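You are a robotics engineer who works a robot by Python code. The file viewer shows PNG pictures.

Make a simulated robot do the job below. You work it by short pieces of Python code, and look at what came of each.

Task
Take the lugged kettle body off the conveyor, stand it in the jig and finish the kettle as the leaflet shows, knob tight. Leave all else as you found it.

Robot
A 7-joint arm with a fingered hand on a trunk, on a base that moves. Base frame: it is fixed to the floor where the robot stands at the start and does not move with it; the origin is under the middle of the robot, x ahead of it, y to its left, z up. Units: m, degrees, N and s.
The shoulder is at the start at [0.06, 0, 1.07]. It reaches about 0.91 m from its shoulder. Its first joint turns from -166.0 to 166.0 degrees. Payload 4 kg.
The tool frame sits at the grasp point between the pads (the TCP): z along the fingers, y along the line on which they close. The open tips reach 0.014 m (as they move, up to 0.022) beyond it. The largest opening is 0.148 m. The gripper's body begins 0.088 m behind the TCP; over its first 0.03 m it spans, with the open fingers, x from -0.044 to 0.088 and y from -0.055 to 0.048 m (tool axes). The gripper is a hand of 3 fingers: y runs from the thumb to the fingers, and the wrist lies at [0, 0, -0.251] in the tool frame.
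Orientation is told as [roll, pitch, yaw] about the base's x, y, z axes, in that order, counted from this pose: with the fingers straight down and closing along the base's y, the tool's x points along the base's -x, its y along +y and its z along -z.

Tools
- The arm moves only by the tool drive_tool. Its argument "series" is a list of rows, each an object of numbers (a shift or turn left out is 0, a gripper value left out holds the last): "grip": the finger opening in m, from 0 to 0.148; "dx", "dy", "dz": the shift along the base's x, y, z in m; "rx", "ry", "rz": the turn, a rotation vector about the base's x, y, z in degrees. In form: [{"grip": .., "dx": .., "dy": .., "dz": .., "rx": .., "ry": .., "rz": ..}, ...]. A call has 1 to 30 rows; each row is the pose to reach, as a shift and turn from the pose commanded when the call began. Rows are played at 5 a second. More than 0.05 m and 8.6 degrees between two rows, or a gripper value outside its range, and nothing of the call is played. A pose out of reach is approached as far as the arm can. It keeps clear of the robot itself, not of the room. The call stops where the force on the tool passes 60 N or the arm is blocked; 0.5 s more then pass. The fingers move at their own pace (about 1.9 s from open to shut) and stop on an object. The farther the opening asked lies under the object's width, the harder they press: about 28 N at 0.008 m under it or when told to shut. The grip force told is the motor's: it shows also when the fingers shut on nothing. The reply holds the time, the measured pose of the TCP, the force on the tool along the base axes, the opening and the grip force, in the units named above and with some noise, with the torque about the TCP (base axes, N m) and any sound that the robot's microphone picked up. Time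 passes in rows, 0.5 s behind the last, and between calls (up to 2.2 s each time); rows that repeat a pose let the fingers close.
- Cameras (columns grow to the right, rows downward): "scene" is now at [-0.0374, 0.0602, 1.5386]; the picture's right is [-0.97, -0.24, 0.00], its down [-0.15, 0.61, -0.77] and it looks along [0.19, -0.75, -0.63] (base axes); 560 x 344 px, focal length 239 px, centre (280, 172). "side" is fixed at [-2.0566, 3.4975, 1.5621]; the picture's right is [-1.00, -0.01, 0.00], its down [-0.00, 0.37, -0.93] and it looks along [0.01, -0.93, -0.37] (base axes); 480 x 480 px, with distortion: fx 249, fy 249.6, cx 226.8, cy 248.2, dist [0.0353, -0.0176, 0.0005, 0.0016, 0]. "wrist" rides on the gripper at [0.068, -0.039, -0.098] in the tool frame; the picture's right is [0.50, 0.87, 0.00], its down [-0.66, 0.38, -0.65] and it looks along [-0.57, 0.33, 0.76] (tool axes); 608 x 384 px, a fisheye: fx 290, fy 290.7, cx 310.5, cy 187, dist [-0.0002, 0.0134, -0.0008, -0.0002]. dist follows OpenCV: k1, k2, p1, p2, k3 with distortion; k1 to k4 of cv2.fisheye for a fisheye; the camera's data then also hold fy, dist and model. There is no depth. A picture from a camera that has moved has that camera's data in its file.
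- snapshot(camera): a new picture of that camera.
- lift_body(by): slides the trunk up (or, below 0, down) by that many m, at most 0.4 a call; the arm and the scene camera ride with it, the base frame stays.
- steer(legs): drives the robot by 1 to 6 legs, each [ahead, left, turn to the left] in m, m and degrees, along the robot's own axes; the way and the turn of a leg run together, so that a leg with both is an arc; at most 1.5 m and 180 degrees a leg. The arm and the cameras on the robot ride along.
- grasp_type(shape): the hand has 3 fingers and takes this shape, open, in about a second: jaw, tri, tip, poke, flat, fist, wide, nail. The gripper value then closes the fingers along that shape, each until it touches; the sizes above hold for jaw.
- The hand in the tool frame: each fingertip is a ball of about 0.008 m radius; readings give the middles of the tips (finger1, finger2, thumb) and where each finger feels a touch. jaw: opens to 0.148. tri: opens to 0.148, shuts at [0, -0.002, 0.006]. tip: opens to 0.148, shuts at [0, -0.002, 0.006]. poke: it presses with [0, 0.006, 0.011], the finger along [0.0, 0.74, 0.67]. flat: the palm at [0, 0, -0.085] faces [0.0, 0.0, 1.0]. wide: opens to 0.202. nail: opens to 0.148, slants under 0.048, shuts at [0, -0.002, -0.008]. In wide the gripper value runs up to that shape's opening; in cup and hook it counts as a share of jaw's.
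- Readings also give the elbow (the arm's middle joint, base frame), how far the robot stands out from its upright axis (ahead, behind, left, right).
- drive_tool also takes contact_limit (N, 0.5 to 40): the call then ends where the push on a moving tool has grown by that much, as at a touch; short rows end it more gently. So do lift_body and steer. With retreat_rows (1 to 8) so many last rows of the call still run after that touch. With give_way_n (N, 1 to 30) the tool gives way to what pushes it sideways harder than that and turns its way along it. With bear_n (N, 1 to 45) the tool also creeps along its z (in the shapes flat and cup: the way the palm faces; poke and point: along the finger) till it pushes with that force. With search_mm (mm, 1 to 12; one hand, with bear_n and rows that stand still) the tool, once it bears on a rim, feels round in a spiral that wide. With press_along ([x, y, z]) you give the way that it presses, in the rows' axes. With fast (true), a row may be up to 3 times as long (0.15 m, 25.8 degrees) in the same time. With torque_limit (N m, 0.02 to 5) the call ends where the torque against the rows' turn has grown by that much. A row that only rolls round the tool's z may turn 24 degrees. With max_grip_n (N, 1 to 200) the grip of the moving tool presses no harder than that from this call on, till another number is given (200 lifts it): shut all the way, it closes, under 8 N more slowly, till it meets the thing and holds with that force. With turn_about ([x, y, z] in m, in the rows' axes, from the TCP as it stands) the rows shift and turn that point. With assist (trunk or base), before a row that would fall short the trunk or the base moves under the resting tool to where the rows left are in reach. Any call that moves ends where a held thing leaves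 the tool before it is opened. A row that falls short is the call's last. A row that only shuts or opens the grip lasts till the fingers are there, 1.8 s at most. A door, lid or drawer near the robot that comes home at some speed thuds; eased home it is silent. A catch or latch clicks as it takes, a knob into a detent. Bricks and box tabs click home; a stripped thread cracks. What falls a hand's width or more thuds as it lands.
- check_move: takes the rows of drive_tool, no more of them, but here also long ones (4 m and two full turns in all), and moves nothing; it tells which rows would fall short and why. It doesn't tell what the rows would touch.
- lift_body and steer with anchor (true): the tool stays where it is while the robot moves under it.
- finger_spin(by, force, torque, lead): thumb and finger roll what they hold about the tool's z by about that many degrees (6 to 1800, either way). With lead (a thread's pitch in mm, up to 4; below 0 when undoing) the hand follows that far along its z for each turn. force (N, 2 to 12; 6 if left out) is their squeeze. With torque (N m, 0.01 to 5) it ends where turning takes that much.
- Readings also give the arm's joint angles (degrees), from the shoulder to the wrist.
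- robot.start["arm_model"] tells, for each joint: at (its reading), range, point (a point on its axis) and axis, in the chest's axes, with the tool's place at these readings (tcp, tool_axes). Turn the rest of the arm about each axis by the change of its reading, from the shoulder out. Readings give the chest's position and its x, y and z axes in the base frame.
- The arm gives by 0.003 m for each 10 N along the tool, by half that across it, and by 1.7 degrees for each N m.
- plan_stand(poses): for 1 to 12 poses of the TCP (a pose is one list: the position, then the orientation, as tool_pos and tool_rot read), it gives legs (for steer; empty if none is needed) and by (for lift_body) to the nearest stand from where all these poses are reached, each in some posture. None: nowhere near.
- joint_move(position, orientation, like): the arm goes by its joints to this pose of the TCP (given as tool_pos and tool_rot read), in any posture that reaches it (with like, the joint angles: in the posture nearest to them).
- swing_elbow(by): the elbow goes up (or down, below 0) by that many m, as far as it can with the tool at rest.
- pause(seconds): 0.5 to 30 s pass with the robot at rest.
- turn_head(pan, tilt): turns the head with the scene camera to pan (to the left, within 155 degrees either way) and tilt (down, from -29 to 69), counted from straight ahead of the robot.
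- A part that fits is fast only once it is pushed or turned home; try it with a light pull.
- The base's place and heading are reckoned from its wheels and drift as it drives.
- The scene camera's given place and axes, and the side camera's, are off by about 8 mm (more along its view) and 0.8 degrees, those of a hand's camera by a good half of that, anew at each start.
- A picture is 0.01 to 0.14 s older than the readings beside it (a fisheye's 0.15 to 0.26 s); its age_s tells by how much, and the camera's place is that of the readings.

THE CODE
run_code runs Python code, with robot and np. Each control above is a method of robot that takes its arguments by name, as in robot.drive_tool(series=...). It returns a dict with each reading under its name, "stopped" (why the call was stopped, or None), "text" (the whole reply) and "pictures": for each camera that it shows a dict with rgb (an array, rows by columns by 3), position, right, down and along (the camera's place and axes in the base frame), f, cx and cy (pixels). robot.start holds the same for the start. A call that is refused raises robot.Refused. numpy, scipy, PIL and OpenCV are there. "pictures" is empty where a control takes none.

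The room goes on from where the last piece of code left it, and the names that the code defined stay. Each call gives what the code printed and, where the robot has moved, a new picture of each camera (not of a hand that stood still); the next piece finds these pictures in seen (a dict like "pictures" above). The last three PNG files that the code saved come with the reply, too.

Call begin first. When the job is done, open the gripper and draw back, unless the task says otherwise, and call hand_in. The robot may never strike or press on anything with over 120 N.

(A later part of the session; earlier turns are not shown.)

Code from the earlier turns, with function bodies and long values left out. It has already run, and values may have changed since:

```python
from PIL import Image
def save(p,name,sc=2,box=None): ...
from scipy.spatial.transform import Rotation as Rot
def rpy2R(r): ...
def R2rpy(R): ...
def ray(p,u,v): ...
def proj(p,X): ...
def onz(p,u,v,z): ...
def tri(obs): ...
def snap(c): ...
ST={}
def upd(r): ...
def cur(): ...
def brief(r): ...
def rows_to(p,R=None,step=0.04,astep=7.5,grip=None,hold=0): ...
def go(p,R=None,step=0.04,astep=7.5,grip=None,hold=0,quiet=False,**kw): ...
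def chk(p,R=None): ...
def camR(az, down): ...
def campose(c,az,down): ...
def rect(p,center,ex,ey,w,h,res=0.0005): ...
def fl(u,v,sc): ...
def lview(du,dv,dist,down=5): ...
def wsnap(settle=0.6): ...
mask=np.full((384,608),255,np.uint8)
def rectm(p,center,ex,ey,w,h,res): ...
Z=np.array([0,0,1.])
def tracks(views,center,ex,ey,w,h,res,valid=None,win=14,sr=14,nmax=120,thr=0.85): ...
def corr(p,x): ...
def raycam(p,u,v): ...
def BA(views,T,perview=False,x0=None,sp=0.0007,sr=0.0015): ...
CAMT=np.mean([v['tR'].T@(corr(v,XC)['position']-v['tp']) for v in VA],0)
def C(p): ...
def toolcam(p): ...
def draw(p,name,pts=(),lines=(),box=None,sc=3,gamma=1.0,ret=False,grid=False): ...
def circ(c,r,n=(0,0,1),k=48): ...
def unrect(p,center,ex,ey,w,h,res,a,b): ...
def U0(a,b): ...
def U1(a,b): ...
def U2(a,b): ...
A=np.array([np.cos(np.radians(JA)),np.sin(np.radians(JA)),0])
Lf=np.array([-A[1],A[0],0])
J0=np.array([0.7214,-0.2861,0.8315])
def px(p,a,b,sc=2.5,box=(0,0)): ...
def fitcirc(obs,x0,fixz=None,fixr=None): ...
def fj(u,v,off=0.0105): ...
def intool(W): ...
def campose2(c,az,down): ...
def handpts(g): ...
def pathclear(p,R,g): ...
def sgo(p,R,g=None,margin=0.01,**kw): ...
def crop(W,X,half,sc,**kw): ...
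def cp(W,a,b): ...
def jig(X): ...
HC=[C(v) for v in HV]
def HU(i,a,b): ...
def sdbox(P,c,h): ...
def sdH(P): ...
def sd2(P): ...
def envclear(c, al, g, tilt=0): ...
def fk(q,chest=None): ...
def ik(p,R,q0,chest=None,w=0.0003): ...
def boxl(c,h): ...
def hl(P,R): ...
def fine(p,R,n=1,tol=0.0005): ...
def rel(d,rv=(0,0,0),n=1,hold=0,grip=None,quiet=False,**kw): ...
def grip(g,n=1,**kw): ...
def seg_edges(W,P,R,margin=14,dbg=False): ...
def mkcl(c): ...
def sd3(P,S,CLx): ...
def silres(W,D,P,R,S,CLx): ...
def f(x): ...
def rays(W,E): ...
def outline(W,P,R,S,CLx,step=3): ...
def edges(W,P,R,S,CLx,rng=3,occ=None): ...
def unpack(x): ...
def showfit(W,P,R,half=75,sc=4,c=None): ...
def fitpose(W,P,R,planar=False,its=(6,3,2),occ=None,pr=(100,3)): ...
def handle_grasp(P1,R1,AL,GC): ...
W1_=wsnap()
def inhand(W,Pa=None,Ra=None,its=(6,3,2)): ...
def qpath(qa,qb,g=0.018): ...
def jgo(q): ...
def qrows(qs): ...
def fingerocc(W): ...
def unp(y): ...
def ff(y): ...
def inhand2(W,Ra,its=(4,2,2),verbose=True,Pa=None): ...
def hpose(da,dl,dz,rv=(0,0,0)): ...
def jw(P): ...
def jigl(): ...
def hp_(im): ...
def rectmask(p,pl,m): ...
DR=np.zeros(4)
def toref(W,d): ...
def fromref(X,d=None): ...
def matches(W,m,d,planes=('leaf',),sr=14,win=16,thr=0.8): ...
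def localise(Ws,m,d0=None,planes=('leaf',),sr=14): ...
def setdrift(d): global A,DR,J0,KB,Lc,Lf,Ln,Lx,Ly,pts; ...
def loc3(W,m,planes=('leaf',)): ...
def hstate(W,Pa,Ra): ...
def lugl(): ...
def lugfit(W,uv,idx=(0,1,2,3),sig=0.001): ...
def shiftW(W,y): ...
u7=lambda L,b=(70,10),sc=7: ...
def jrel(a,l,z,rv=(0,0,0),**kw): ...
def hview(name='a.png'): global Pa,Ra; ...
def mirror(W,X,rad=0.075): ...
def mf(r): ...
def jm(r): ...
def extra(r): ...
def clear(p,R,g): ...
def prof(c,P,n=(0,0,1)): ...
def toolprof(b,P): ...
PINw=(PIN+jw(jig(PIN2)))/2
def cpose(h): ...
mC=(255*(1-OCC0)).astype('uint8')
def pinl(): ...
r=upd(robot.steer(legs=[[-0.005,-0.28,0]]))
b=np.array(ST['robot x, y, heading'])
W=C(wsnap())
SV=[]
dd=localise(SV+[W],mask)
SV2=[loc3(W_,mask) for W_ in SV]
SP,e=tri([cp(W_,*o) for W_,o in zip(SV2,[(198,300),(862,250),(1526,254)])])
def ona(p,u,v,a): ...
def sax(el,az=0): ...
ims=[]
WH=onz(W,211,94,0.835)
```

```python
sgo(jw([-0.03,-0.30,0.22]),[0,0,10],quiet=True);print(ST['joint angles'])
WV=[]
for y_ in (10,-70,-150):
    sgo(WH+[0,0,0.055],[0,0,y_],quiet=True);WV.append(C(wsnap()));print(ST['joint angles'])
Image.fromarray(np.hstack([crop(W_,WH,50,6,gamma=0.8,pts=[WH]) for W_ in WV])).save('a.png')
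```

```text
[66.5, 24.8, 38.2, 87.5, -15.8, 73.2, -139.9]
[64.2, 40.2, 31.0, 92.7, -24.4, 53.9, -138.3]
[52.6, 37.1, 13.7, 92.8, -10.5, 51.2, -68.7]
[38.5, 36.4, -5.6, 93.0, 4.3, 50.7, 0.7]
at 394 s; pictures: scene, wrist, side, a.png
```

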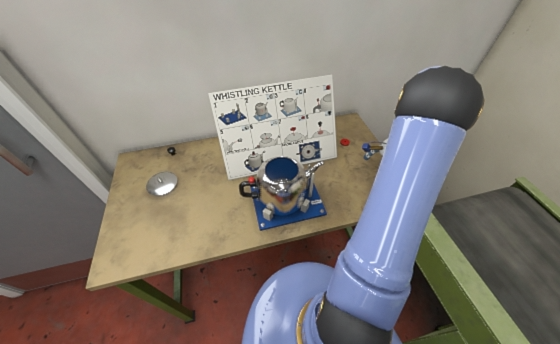

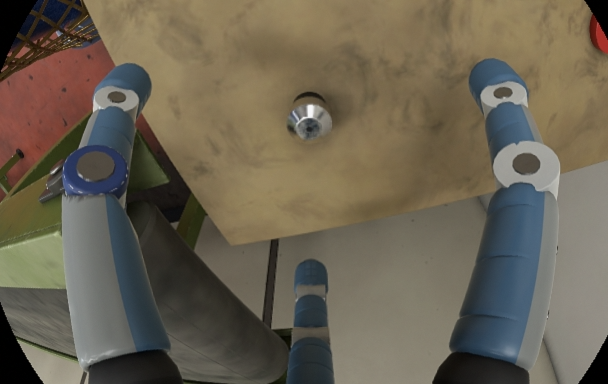

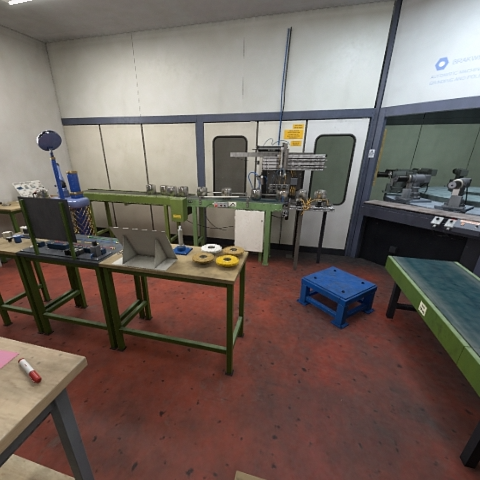

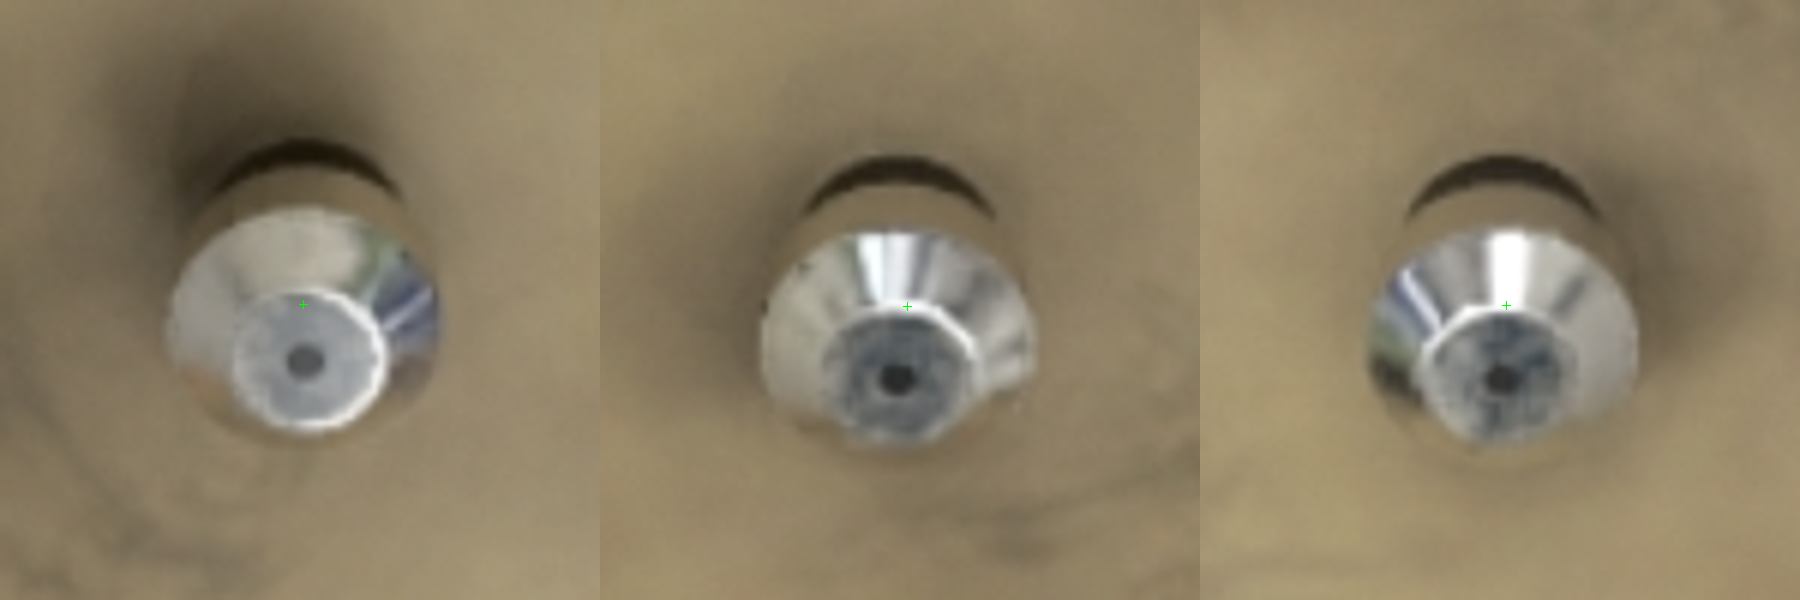

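```python
WT,e=tri([cp(W_,*o) for W_,o in zip(WV,[(305,362),(897,379),(1501,380)])]);print(WT,jig(WT),e)
WB=np.array([WT[0],WT[1],0.82]);WP=[(0,0.0105),(0.0095,0.0125),(0.020,0.0125),(WT[2]-0.82,0.007)]
ims=[crop(W_,WB+[0,0,0.013],35,8,gamma=0.8,lines=prof(WB,WP)) for W_ in WV[1:]]+[crop(toolcam(W1_),[0.08,-0.0,0],1,1)*0][:0]
Image.fromarray(np.hstack(ims)).save('a.png')
WB0=toref({'position':WB,'right':Z,'down':Z,'along':Z},DR)['position']
Image.fromarray(np.hstack([crop(W_,WB0+[0,0,0.013],35,8,gamma=0.8,lines=prof(WB0,WP)) for W_ in (HC[0],HC[3])])).save('b.png')
NS=sax(20.5,-1.25)
def Rspout(roll):
    z=-NS;up=Z-(Z@z)*z;up/=np.linalg.norm(up)
    # roll=0: camera on the upper side
    c=Rot.from_rotvec(z*np.radians(roll)).apply(up);x_=Rot.from_rotvec(z*np.radians(30)).apply(c);return np.stack([x_,np.cross(z,x_),z],1)
for roll in(0,-60,60,-90,90,120,-120):
    R=Rspout(roll);p=SP+0.015*NS;q,e=ik(p,R,[70,40,40,90,10,90,0]);print(roll,np.round(q),round(e,3),clear(p,R,0.025),jig(p+R@CAMT))
```

```text
[ 0.6095 -0.6159  0.8488] [-0.0281 -0.3462  0.0177] [0.6, 0.9, 0.6]
0 [71. 57. 44. 84. 22. 89. -6.] 0.0 {'kettle': 0.057, 'table': 0.1175, 'leaf': 0.1637, 'spout': 0.0014, 'blocks': 0.1112, 'handle': 0.2043, 'wall': 0.3345} [-0.0031 -0.204   0.2511]
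-60 [ 78.  66.  60.  84.   9.  86. -55.] 0.0 {'kettle': 0.0568, 'table': 0.137, 'leaf': 0.1413, 'spout': 0.0025, 'blocks': 0.1092, 'handle': 0.2027, 'wall': 0.3349} [-0.0678 -0.2151  0.2177]
60 [63. 53. 30. 84. 30. 93. 47.] 0.0 {'kettle': 0.0568, 'table': 0.137, 'leaf': 0.1413, 'spout': 0.0025, 'blocks': 0.1092, 'handle': 0.2027, 'wall': 0.2959} [ 0.0597 -0.2187  0.2155]
-90 [ 81.  72.  69.  84.   1.  85. -78.] 0.0 {'kettle': 0.0568, 'table': 0.1237, 'leaf': 0.1468, 'spout': 0.0025, 'blocks': 0.1082, 'handle': 0.2029, 'wall': 0.3281} [-0.0786 -0.2277  0.1833]
90 [59. 51. 24. 84. 34. 94. 74.] 0.0 {'kettle': 0.0568, 'table': 0.1237, 'leaf': 0.1195, 'spout': 0.0014, 'blocks': 0.1116, 'handle': 0.2033, 'wall': 0.2854} [ 0.0686 -0.2319  0.1809]
120 [ 56.  50.  19.  84.  36.  96. 102.] 0.0 {'kettle': 0.057, 'table': 0.1175, 'leaf': 0.1103, 'spout': 0.0014, 'blocks': 0.1112, 'handle': 0.2043, 'wall': 0.297} [ 0.0578 -0.2445  0.1465]
-120 [  84.   79.   77.   84.   -7.   86. -101.] 0.0 {'kettle': 0.057, 'table': 0.1175, 'leaf': 0.1637, 'spout': 0.0014, 'blocks': 0.1112, 'handle': 0.2043, 'wall': 0.3345} [-0.0697 -0.2409  0.1487]
at 394 s; pictures: a.png, b.png
```

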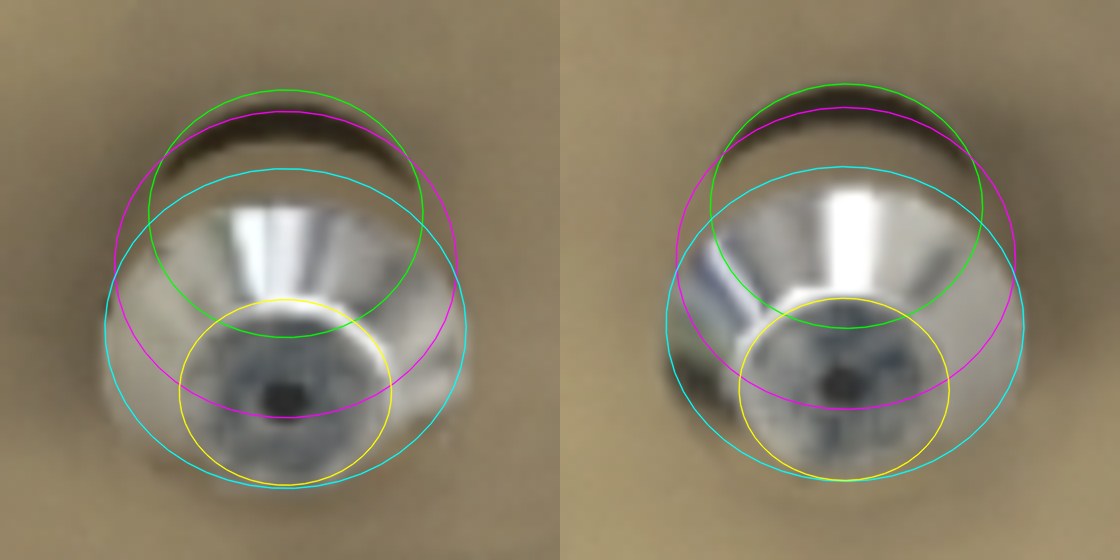

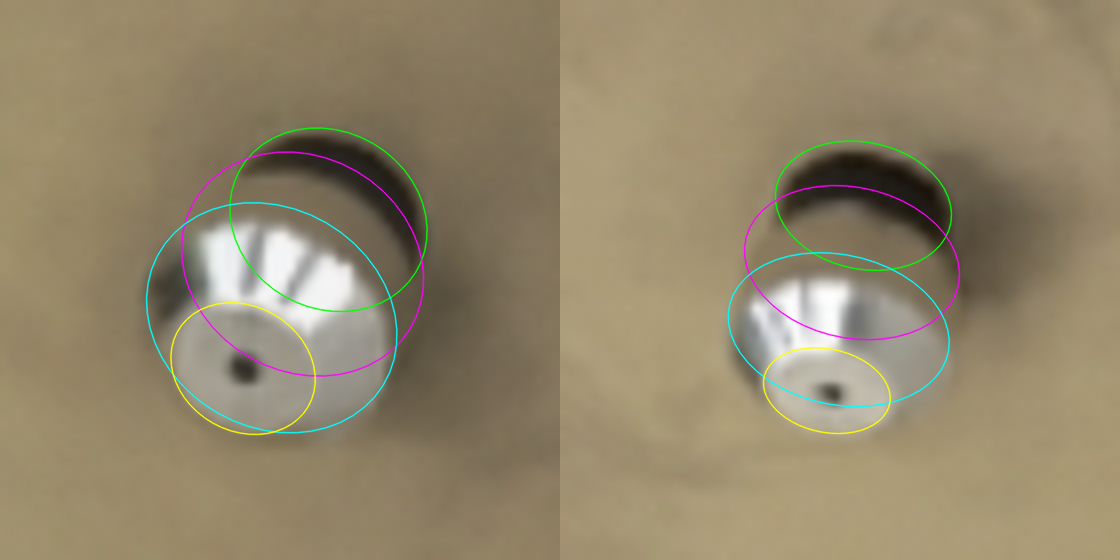

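```python
YW=-70
go([WB[0],WB[1],0.885],[0,0,YW],quiet=True);grip(0.042)
W=fine([WB[0],WB[1],0.872],[0,0,YW],n=2)
WP=[(0,0.010),(0.012,0.0125),(0.024,0.0125),(0.029,0.007)]
a=crop(W,WB+[0,0,0.015],50,6,gamma=0.8,lines=prof(WB,WP))
r=rel([0,0,0.8445-W['tp'][2]],n=8,contact_limit=3)
r=grip(0.0,n=2,max_grip_n=10)
Ww0=C(wsnap());print(Ww0['tp'])
r=rel([0,0,0.008],n=3,hold=2)
Ww1=C(wsnap(1.0))
zb=Ww0['tp'][2]-0.82
Image.fromarray(np.hstack([a]+[crop(toolcam(W_),[0,0,0.006],50,6,gamma=0.8,lines=toolprof([0,0,zb],WP)) for W_ in (Ww0,Ww1)])).save('a.png')
```

```text
t 399.5 pos [0.6088, -0.6163, 0.8838] rot [0.0, -0.1, -69.8] F [-0.2, -0.1, 0.2] M [0.0, 0.03, 0.02] gap 0.0414 gf 0.0 stop None
   >> mean force: [0.17, 0.07, -0.09]
   >> joints allow a turn about the tool's z of: [290.0, -140.0]
   tips [[0.0228, 0.0132, 0.0051], [-0.0227, 0.0131, 0.0056], [0.0, -0.0277, 0.0048]]
fine err mm [-1.3 -0.2  0.8] [ 0.1  0.1 -0.2]
t 404.1 pos [0.61, -0.615, 0.844] rot [0.0, 0.0, -69.8] F [-0.3, 0.0, -0.6] M [0.01, 0.0, -0.02] gap 0.0419 gf 0.1 stop None
   >> joints allow a turn about the tool's z of: [290.0, -140.0]
t 405.5 pos [0.6101, -0.615, 0.8442] rot [0.0, -0.1, -69.8] F [1.5, 0.4, 0.2] M [-0.01, -0.04, -0.02] gap 0.0208 gf 8.6 stop None
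   >> mean force: [-0.03, -0.06, 0.17]
   >> touch: [[0.0109, 0.0057, 0.0064], [-0.01, 0.006, 0.0057], [-0.0001, -0.0118, 0.0059]]
   >> joints allow a turn about the tool's z of: [290.0, -140.0]
   tips [[0.0149, 0.0096, 0.0061], [-0.0163, 0.0096, 0.0065], [0.0003, -0.018, 0.0041]]
[ 0.61   -0.6148  0.8443]
t 407.2 pos [0.6105, -0.6172, 0.853] rot [0.0, -0.1, -69.8] F [-0.3, -0.3, 0.3] M [-0.04, -0.02, 0.0] gap 0.0207 gf 8.3 stop None
   >> mean force: [-0.58, -0.43, -0.54]
   >> touch: [[0.0111, 0.0059, 0.0065], [-0.0111, 0.0064, 0.0055], [-0.0005, -0.0112, 0.0062]]
   >> joints allow a turn about the tool's z of: [290.0, -140.0]
at 408 s; pictures: scene, wrist, side, a.png
```

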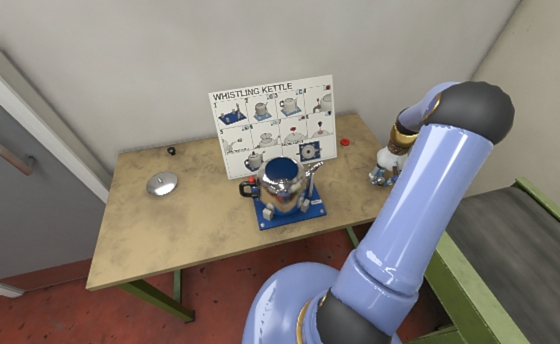

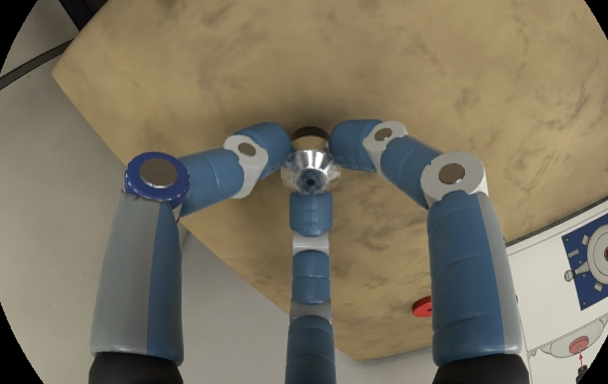

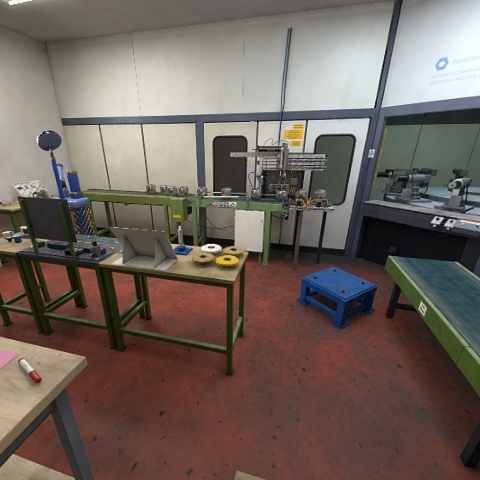

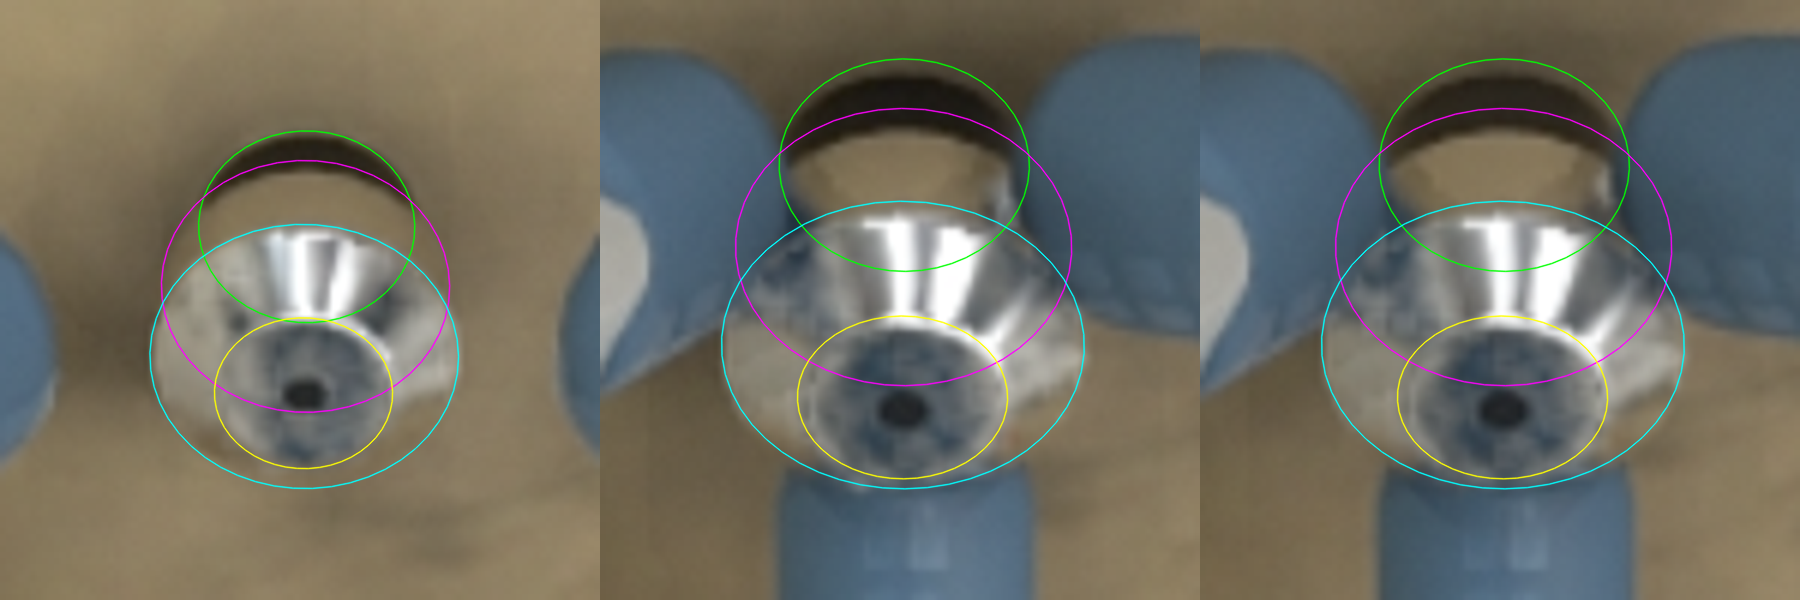

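```python
import inspect
print(cur(), jig(cur()[0]))
r=rel([0,0,0.03],n=4)
r=rel([0,0,0.10],n=5)
print(ST['finger_gap'])
Rs=Rspout(-60);ph=SP+NS*(0.024+0.05)
print(jig(ph),clear(ph,Rs,0.02),clear(SP+NS*0.012,Rs,0.02))
print(pathclear(ph,Rs,0.02))
chk(ph,Rs)
q0=np.array(ST['joint angles']);qs,e=ik(ph,Rs,[78,66,60,84,9,86,-55]);print(qs.round(),e,qpath(q0,qs))
W=C(wsnap());save(crop(toolcam(W),[0,0,0.006],50,6),'a.png') if False else None
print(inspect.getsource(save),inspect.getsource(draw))
```

```text
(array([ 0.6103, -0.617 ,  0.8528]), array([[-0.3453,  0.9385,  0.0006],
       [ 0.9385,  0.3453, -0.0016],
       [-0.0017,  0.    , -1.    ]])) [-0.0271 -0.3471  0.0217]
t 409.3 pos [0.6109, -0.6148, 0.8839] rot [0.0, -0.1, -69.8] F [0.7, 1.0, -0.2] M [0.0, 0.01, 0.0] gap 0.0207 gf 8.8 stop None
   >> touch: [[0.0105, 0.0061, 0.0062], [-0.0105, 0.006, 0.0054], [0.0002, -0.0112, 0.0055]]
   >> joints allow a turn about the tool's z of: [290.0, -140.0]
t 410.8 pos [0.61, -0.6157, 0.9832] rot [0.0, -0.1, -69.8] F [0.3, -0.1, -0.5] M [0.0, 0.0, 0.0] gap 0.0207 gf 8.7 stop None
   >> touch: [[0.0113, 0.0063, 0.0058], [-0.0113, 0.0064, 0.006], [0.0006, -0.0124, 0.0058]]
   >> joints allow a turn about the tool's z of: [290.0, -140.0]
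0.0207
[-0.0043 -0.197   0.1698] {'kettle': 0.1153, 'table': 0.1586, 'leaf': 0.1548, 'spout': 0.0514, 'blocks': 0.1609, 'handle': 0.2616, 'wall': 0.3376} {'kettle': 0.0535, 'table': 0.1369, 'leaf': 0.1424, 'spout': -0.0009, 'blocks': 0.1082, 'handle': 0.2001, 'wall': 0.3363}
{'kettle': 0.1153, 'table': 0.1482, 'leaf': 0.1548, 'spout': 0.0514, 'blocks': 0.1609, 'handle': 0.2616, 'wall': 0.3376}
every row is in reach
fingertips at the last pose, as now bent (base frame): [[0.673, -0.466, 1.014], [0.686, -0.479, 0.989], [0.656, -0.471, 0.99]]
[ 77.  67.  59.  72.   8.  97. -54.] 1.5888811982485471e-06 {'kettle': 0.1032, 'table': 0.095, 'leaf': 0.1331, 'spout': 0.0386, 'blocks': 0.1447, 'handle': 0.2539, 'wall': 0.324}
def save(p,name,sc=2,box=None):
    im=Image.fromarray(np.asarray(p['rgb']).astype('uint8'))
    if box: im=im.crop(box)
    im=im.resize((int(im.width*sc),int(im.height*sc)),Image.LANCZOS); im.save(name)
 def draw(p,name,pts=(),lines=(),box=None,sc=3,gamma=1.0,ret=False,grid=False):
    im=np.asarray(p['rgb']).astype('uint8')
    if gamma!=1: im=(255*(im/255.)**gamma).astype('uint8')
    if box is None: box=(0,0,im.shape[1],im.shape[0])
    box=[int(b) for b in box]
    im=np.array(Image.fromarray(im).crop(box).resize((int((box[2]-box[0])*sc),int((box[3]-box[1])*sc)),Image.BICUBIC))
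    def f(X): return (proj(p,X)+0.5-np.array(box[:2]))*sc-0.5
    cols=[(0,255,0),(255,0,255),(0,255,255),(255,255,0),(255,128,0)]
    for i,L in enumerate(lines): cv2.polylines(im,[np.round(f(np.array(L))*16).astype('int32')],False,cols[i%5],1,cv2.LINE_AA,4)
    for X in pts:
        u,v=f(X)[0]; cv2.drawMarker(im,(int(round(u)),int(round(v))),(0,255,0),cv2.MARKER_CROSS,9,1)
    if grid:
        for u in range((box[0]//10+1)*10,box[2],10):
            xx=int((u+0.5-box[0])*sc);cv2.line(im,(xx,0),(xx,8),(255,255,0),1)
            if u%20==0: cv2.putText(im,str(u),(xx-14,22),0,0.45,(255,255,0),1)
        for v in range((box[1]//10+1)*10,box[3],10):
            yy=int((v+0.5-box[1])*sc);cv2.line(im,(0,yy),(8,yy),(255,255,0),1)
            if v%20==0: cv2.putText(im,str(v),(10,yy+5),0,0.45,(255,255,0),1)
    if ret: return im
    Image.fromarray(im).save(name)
at 411 s; pictures: scene, wrist, side
```

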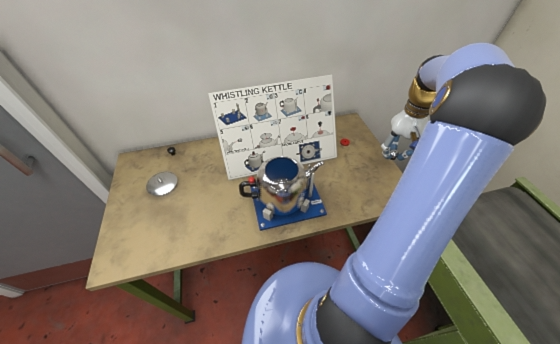

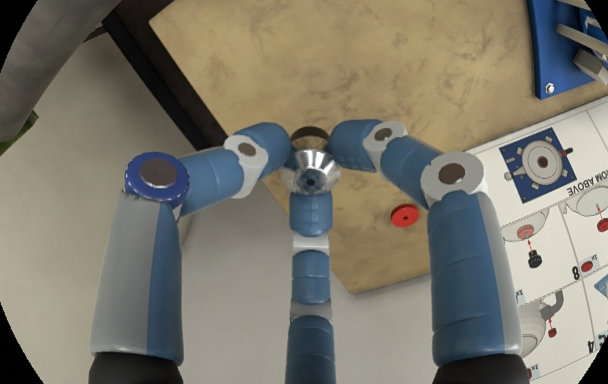

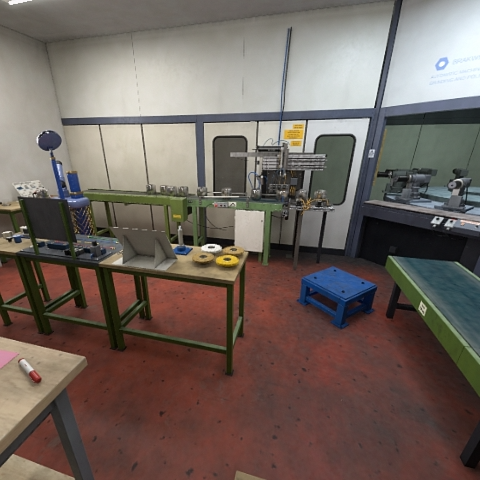

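```python
p0,R0=cur()
pm=ph+NS*0.05+Z*0.02
print(pathclear(pm,Rs,0.02))
r=sgo(pm,Rs,step=0.03,astep=5)
print(ST['joint angles'],ST['elbow'])
r=sgo(ph,Rs,step=0.015)
print(ST['joint angles'],ST['elbow'])
W=fine(ph,Rs)
Image.fromarray(crop(toolcam(W),[0,0,0.006],50,6)).save('a.png')
```

```text
{'kettle': 0.1723, 'table': 0.1478, 'leaf': 0.1769, 'spout': 0.1075, 'blocks': 0.2194, 'handle': 0.3171, 'wall': 0.3386}
t 415.6 pos [0.658, -0.5235, 1.0383] rot [69.0, -9.2, -12.3] F [-0.4, -0.3, 0.0] M [-0.02, 0.04, 0.01] gap 0.0207 gf 9.4 stop None
   >> touch: [[0.0114, 0.005, 0.0056], [-0.0113, 0.0054, 0.0063], [-0.0007, -0.0131, 0.0061]]
   >> joints allow a turn about the tool's z of: [310.0, -80.0]
[69.6, 62.7, 42.6, 57.4, 20.0, 110.3, -128.9] [0.3939, -0.5043, 1.1987]
t 417.0 pos [0.6699, -0.4762, 1.0021] rot [69.4, -9.2, -12.5] F [-0.5, -0.3, 0.4] M [0.01, -0.01, 0.0] gap 0.0199 gf 9.6 stop None
   >> touch: [[0.0096, 0.0058, 0.0055], [-0.0127, 0.0062, 0.0055], [-0.0009, -0.0128, 0.0055]]
   >> joints allow a turn about the tool's z of: [320.0, -90.0]
[71.3, 60.1, 43.0, 72.6, 20.0, 98.8, -133.1] [0.3807, -0.5002, 1.2108]
Traceback (most recent call last):
  File "code103", line 8, in <module>
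    W=fine(ph,Rs)
  File "code42", line 8, in fine
    upd(robot.drive_tool(series=[dict(zip(('dx','dy','dz','rx','ry','rz'),map(float,[*d,*rv])))]))
        ~~~~~~~~~~~~~~~~^^^^^^^^^^^^^^^^^^^^^^^^^^^^^^^^^^^^^^^^^^^^^^^^^^^^^^^^^^^^^^^^^^^^^^^^^
Refused: row 1 steps farther than a row can; nothing moved
at 418 s; pictures: scene, wrist, side
```

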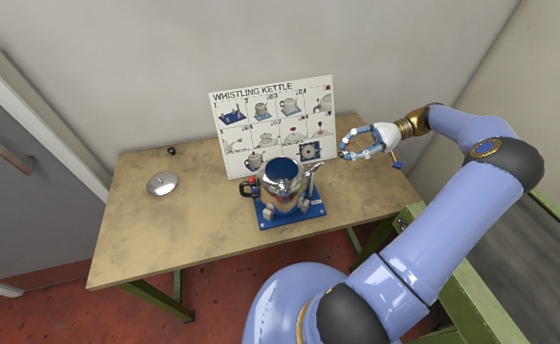

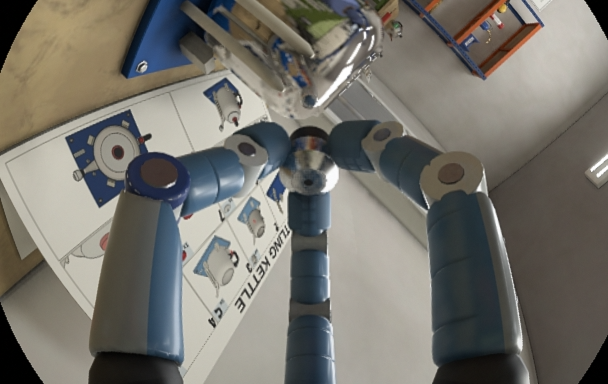

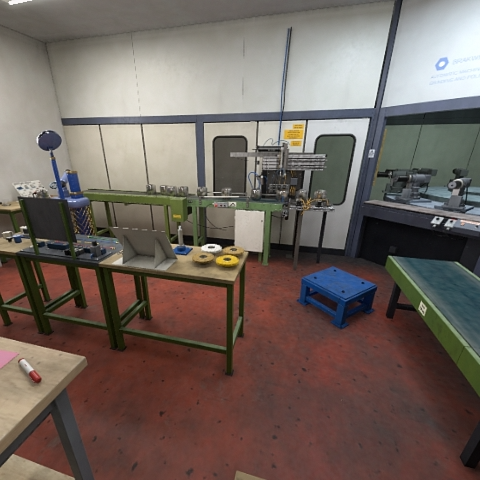

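```python
print(R2rpy(Rs),R2rpy(Rspout(-60)),ph,cur())
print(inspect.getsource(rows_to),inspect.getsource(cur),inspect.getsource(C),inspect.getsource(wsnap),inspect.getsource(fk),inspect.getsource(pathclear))
print(R2rpy(fk(np.array(ST['joint angles']))[1]))
```

```text
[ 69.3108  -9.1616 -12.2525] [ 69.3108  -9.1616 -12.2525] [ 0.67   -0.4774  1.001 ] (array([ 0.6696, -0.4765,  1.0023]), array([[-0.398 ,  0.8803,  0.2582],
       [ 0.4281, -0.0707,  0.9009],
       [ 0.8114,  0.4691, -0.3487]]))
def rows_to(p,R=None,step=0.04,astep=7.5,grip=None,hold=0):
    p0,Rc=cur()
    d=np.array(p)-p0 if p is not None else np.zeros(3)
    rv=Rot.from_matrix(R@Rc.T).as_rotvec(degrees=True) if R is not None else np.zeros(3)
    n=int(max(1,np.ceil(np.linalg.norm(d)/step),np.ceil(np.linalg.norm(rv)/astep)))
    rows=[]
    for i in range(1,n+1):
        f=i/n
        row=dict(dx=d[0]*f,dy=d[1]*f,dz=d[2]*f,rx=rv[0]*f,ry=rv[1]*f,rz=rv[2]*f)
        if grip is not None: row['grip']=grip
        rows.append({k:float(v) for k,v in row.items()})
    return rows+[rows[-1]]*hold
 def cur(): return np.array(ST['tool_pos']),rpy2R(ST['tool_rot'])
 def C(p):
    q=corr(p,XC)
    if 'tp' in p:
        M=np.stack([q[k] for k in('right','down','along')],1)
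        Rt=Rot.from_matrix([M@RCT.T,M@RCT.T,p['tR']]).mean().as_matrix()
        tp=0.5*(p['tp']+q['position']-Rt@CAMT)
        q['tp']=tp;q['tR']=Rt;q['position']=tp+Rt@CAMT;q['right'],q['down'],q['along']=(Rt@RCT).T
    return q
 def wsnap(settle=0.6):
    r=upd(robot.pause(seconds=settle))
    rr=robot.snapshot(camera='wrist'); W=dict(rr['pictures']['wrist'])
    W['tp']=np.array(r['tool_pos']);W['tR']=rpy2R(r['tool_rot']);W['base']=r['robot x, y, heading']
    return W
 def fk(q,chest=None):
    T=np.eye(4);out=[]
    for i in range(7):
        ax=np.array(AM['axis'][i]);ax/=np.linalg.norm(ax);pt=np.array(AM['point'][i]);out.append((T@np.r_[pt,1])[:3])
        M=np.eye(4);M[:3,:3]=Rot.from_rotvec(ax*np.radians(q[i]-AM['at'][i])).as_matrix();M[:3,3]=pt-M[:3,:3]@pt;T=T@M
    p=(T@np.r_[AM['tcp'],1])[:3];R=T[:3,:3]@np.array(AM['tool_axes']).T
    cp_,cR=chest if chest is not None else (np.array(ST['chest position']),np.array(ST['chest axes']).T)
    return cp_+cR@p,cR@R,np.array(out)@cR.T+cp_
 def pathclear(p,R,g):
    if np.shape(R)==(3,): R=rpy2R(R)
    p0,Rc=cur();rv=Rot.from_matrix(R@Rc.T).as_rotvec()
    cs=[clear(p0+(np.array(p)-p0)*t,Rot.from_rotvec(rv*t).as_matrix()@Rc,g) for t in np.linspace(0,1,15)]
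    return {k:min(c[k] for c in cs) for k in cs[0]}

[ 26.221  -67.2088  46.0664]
at 418 s; pictures: none, as the robot has not moved
```

```python
print(ST['text']);print(ST['tool_rot'],ST['joint angles'])
print(Rs,Z,A,Lf,NS)
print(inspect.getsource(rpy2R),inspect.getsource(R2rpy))
print(rpy2R([69.4,-9.2,-12.5]))
```

```text
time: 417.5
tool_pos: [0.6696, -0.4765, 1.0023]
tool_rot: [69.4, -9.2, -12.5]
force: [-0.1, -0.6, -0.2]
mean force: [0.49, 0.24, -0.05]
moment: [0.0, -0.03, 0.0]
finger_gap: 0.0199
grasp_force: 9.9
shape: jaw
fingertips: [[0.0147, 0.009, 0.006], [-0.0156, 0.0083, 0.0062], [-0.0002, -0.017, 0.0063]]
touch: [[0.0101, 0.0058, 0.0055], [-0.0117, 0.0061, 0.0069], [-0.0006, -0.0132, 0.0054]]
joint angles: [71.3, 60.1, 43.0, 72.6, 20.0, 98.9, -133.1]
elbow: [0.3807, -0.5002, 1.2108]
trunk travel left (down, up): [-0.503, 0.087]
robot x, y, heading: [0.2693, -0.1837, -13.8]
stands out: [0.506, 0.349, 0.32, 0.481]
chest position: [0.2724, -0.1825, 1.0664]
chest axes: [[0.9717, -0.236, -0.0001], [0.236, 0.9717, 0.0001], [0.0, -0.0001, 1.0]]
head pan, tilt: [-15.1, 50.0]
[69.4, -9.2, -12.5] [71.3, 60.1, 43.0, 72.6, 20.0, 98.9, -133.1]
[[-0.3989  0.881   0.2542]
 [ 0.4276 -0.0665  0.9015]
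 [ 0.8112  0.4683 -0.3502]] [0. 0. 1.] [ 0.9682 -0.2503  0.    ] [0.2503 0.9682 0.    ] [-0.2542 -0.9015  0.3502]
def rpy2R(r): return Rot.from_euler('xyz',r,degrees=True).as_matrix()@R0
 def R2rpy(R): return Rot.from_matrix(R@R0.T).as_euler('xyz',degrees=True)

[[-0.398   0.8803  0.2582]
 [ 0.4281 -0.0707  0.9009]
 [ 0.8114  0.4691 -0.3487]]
at 418 s; pictures: none, as the robot has not moved
```

```python
R0=np.diag([-1.,1,-1])
print(R2rpy(fk(np.array(ST['joint angles']))[1]),R2rpy(Rs))
r=sgo(ph,Rs,astep=7)
print(ST['joint angles'])
W=fine(ph,Rs)
Image.fromarray(crop(toolcam(W),[0,0,0.006],50,6)).save('a.png')
Wh0=loc3(W,mC)
Image.fromarray(crop(Wh0,SP,70,5,pts=[SP],lines=[[SP-NS*0.015,SP+NS*0.03]])).save('b.png')
```

```text
[ 69.4104  -9.1092 -12.5227] [ 53.212   54.2116 -46.9869]
t 419.9 pos [0.6693, -0.4774, 0.9995] rot [54.0, 54.7, -46.3] F [0.4, 1.0, 0.3] M [-0.03, 0.01, -0.02] gap 0.0202 gf 9.8 stop None
   >> touch: [[0.0104, 0.0051, 0.0057], [-0.0121, 0.005, 0.0063], [-0.0013, -0.0126, 0.0061]]
   >> joints allow a turn about the tool's z of: [250.0, -160.0]
[62.5, 56.0, 26.1, 71.7, 30.4, 103.3, -71.6]
fine err mm [0.2 0.1 0.3] [ 0.1 -0.3  0.3]
loc n 77 med 0.06 extra [ 1.42  0.15 -0.02]
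at 422 s; pictures: scene, wrist, side, a.png, b.png
```

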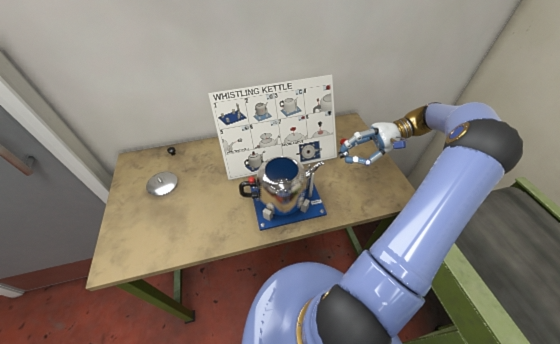

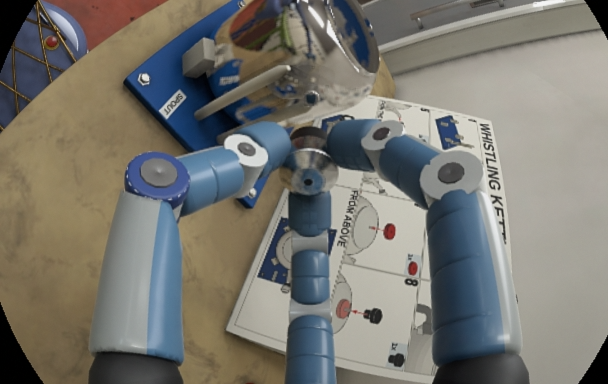

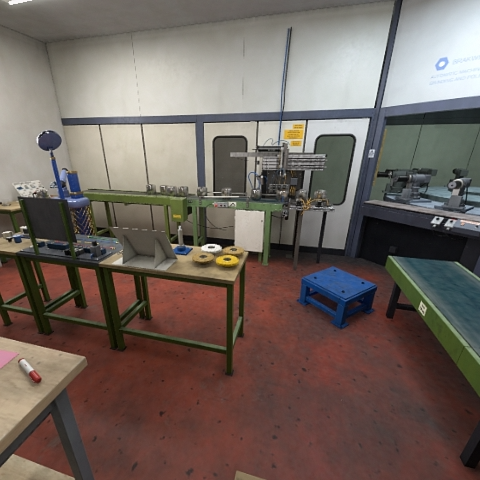

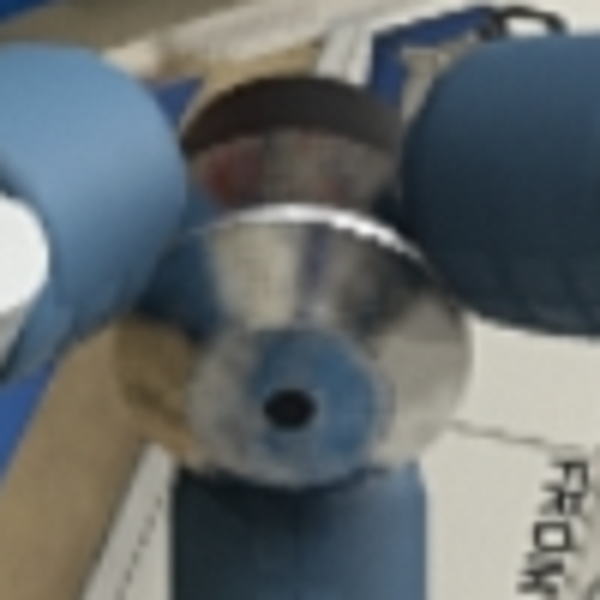

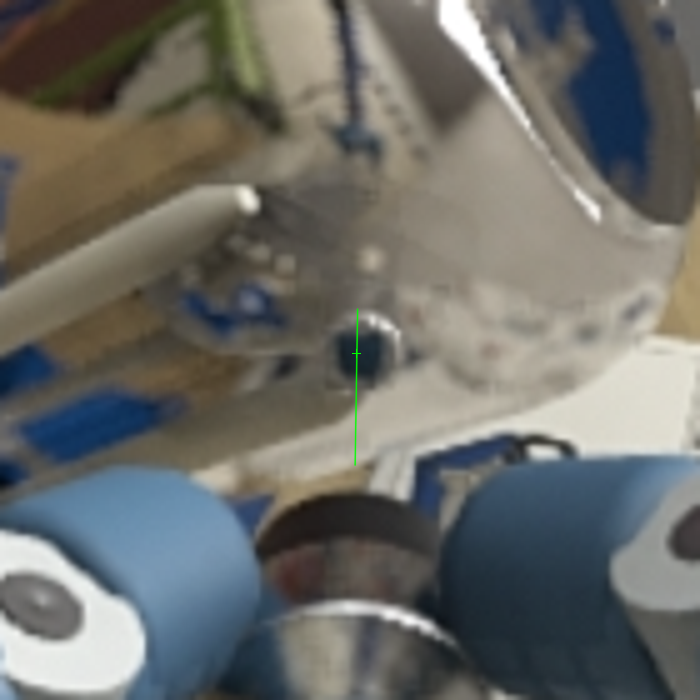

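```python
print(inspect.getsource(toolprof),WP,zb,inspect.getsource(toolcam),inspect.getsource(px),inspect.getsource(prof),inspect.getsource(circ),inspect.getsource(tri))
ph2=SP+NS*(0.024+0.018)
r=go(ph2,Rs,step=0.01)
W=fine(ph2,Rs);Wh1=loc3(W,mC)
Image.fromarray(crop(Wh1,SP+NS*0.015,50,8)).save('a.png')
Image.fromarray(crop(Wh1,SP+NS*0.015,50,8,pts=[SP],lines=[[SP-NS*0.015,SP+NS*0.03]])).save('b.png')
```

```text
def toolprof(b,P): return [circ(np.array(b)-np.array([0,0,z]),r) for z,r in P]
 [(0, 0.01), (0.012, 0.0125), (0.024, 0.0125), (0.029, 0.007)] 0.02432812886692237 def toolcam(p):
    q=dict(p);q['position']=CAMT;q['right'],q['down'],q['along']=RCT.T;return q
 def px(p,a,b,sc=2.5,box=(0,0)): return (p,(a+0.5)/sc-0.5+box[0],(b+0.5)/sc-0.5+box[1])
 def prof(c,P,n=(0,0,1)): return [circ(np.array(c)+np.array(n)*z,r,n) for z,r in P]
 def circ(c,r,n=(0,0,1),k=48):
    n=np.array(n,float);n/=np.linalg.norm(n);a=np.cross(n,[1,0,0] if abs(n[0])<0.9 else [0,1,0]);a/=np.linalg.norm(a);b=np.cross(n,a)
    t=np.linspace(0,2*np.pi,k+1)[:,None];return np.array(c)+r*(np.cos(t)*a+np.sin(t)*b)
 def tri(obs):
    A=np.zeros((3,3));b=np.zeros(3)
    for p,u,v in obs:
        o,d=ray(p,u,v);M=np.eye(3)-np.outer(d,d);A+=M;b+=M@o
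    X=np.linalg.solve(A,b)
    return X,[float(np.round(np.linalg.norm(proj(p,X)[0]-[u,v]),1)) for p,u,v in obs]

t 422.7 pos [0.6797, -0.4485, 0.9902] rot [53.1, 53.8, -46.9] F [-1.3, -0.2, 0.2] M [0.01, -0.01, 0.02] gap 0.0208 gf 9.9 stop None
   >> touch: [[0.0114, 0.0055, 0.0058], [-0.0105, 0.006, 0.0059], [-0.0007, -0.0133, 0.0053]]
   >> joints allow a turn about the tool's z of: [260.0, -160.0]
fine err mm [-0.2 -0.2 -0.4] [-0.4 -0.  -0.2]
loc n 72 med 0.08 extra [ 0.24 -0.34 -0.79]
at 424 s; pictures: scene, wrist, side, a.png, b.png
```

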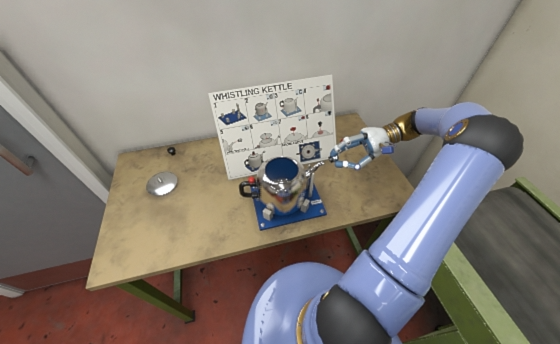

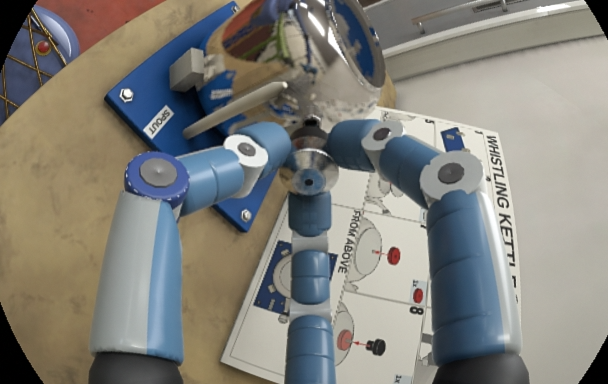

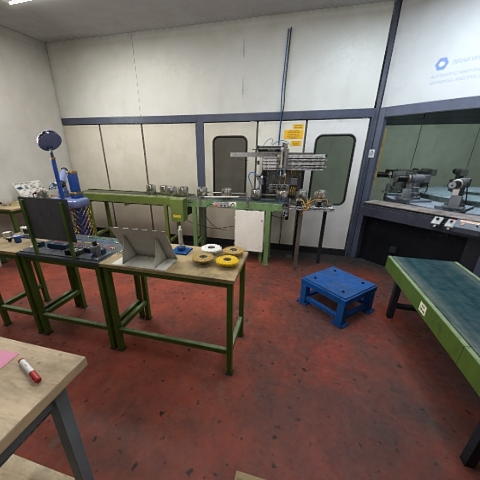

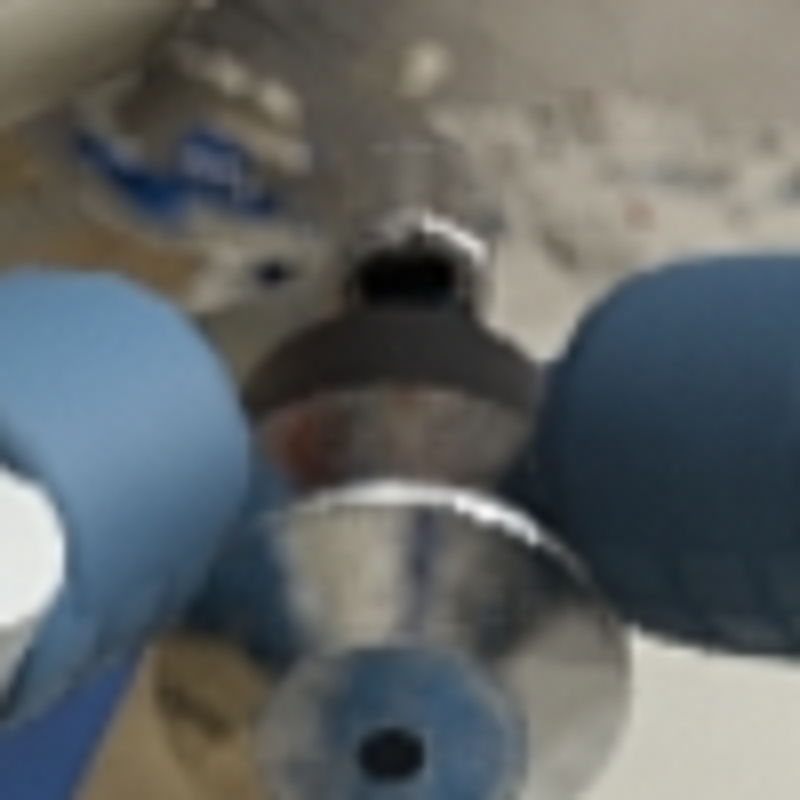

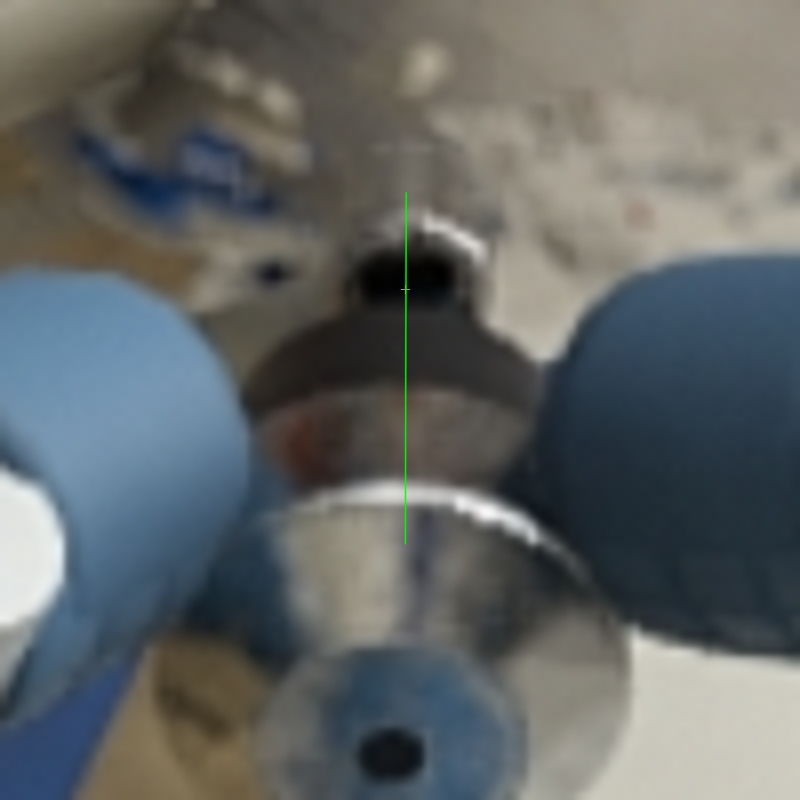

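```python
ec=np.array([0.868,-0.497,0]);er=np.array([0.497,0.868,0])
bW=-0.0004*ec-0.0006*er+np.array([0,0,0.0235])
Tc=toolcam(Wh1)
Image.fromarray(crop(Tc,[0,0,0.012],55,7,lines=toolprof(bW,WP))).save('a.png')
def offW(W):
    m=W['tp']+W['tR']@bW;d=W['tR'].T@(SP-m);return np.array([d@ec,d@er,d[2]])*1e3
print(offW(Wh1),offW(Wh0))
def trel(c,r_,z,**kw):
    R=cur()[1];return rel(R@(c*ec+r_*er+np.array([0,0,z]))*1e-3,**kw)
o=offW(Wh1)
r=trel(o[0],o[1]+0.3,o[2]-7,n=2)
Wh2=loc3(C(wsnap()),mC);print(offW(Wh2),Rot.from_matrix(Rs@Wh2['tR'].T).as_rotvec(degrees=True))
Image.fromarray(crop(Wh2,SP+NS*0.005,50,8)).save('b.png')
```

```text
[ 0.7095  0.5546 18.4057] [ 1.8509  0.214  50.0438]
t 425.0 pos [0.68, -0.4377, 0.9869] rot [53.8, 54.5, -46.5] F [0.1, -0.2, 0.3] M [-0.01, 0.03, 0.01] gap 0.0208 gf 10.0 stop None
   >> touch: [[0.0112, 0.0049, 0.0063], [-0.0118, 0.0059, 0.006], [-0.0007, -0.0136, 0.0054]]
   >> joints allow a turn about the tool's z of: [260.0, -160.0]
loc n 74 med 0.07 extra [ 0.87 -0.68  0.52]
[-0.9942 -0.469   7.8768] [-0.373  -0.1128 -0.172 ]
at 426 s; pictures: scene, wrist, side, a.png, b.png
```

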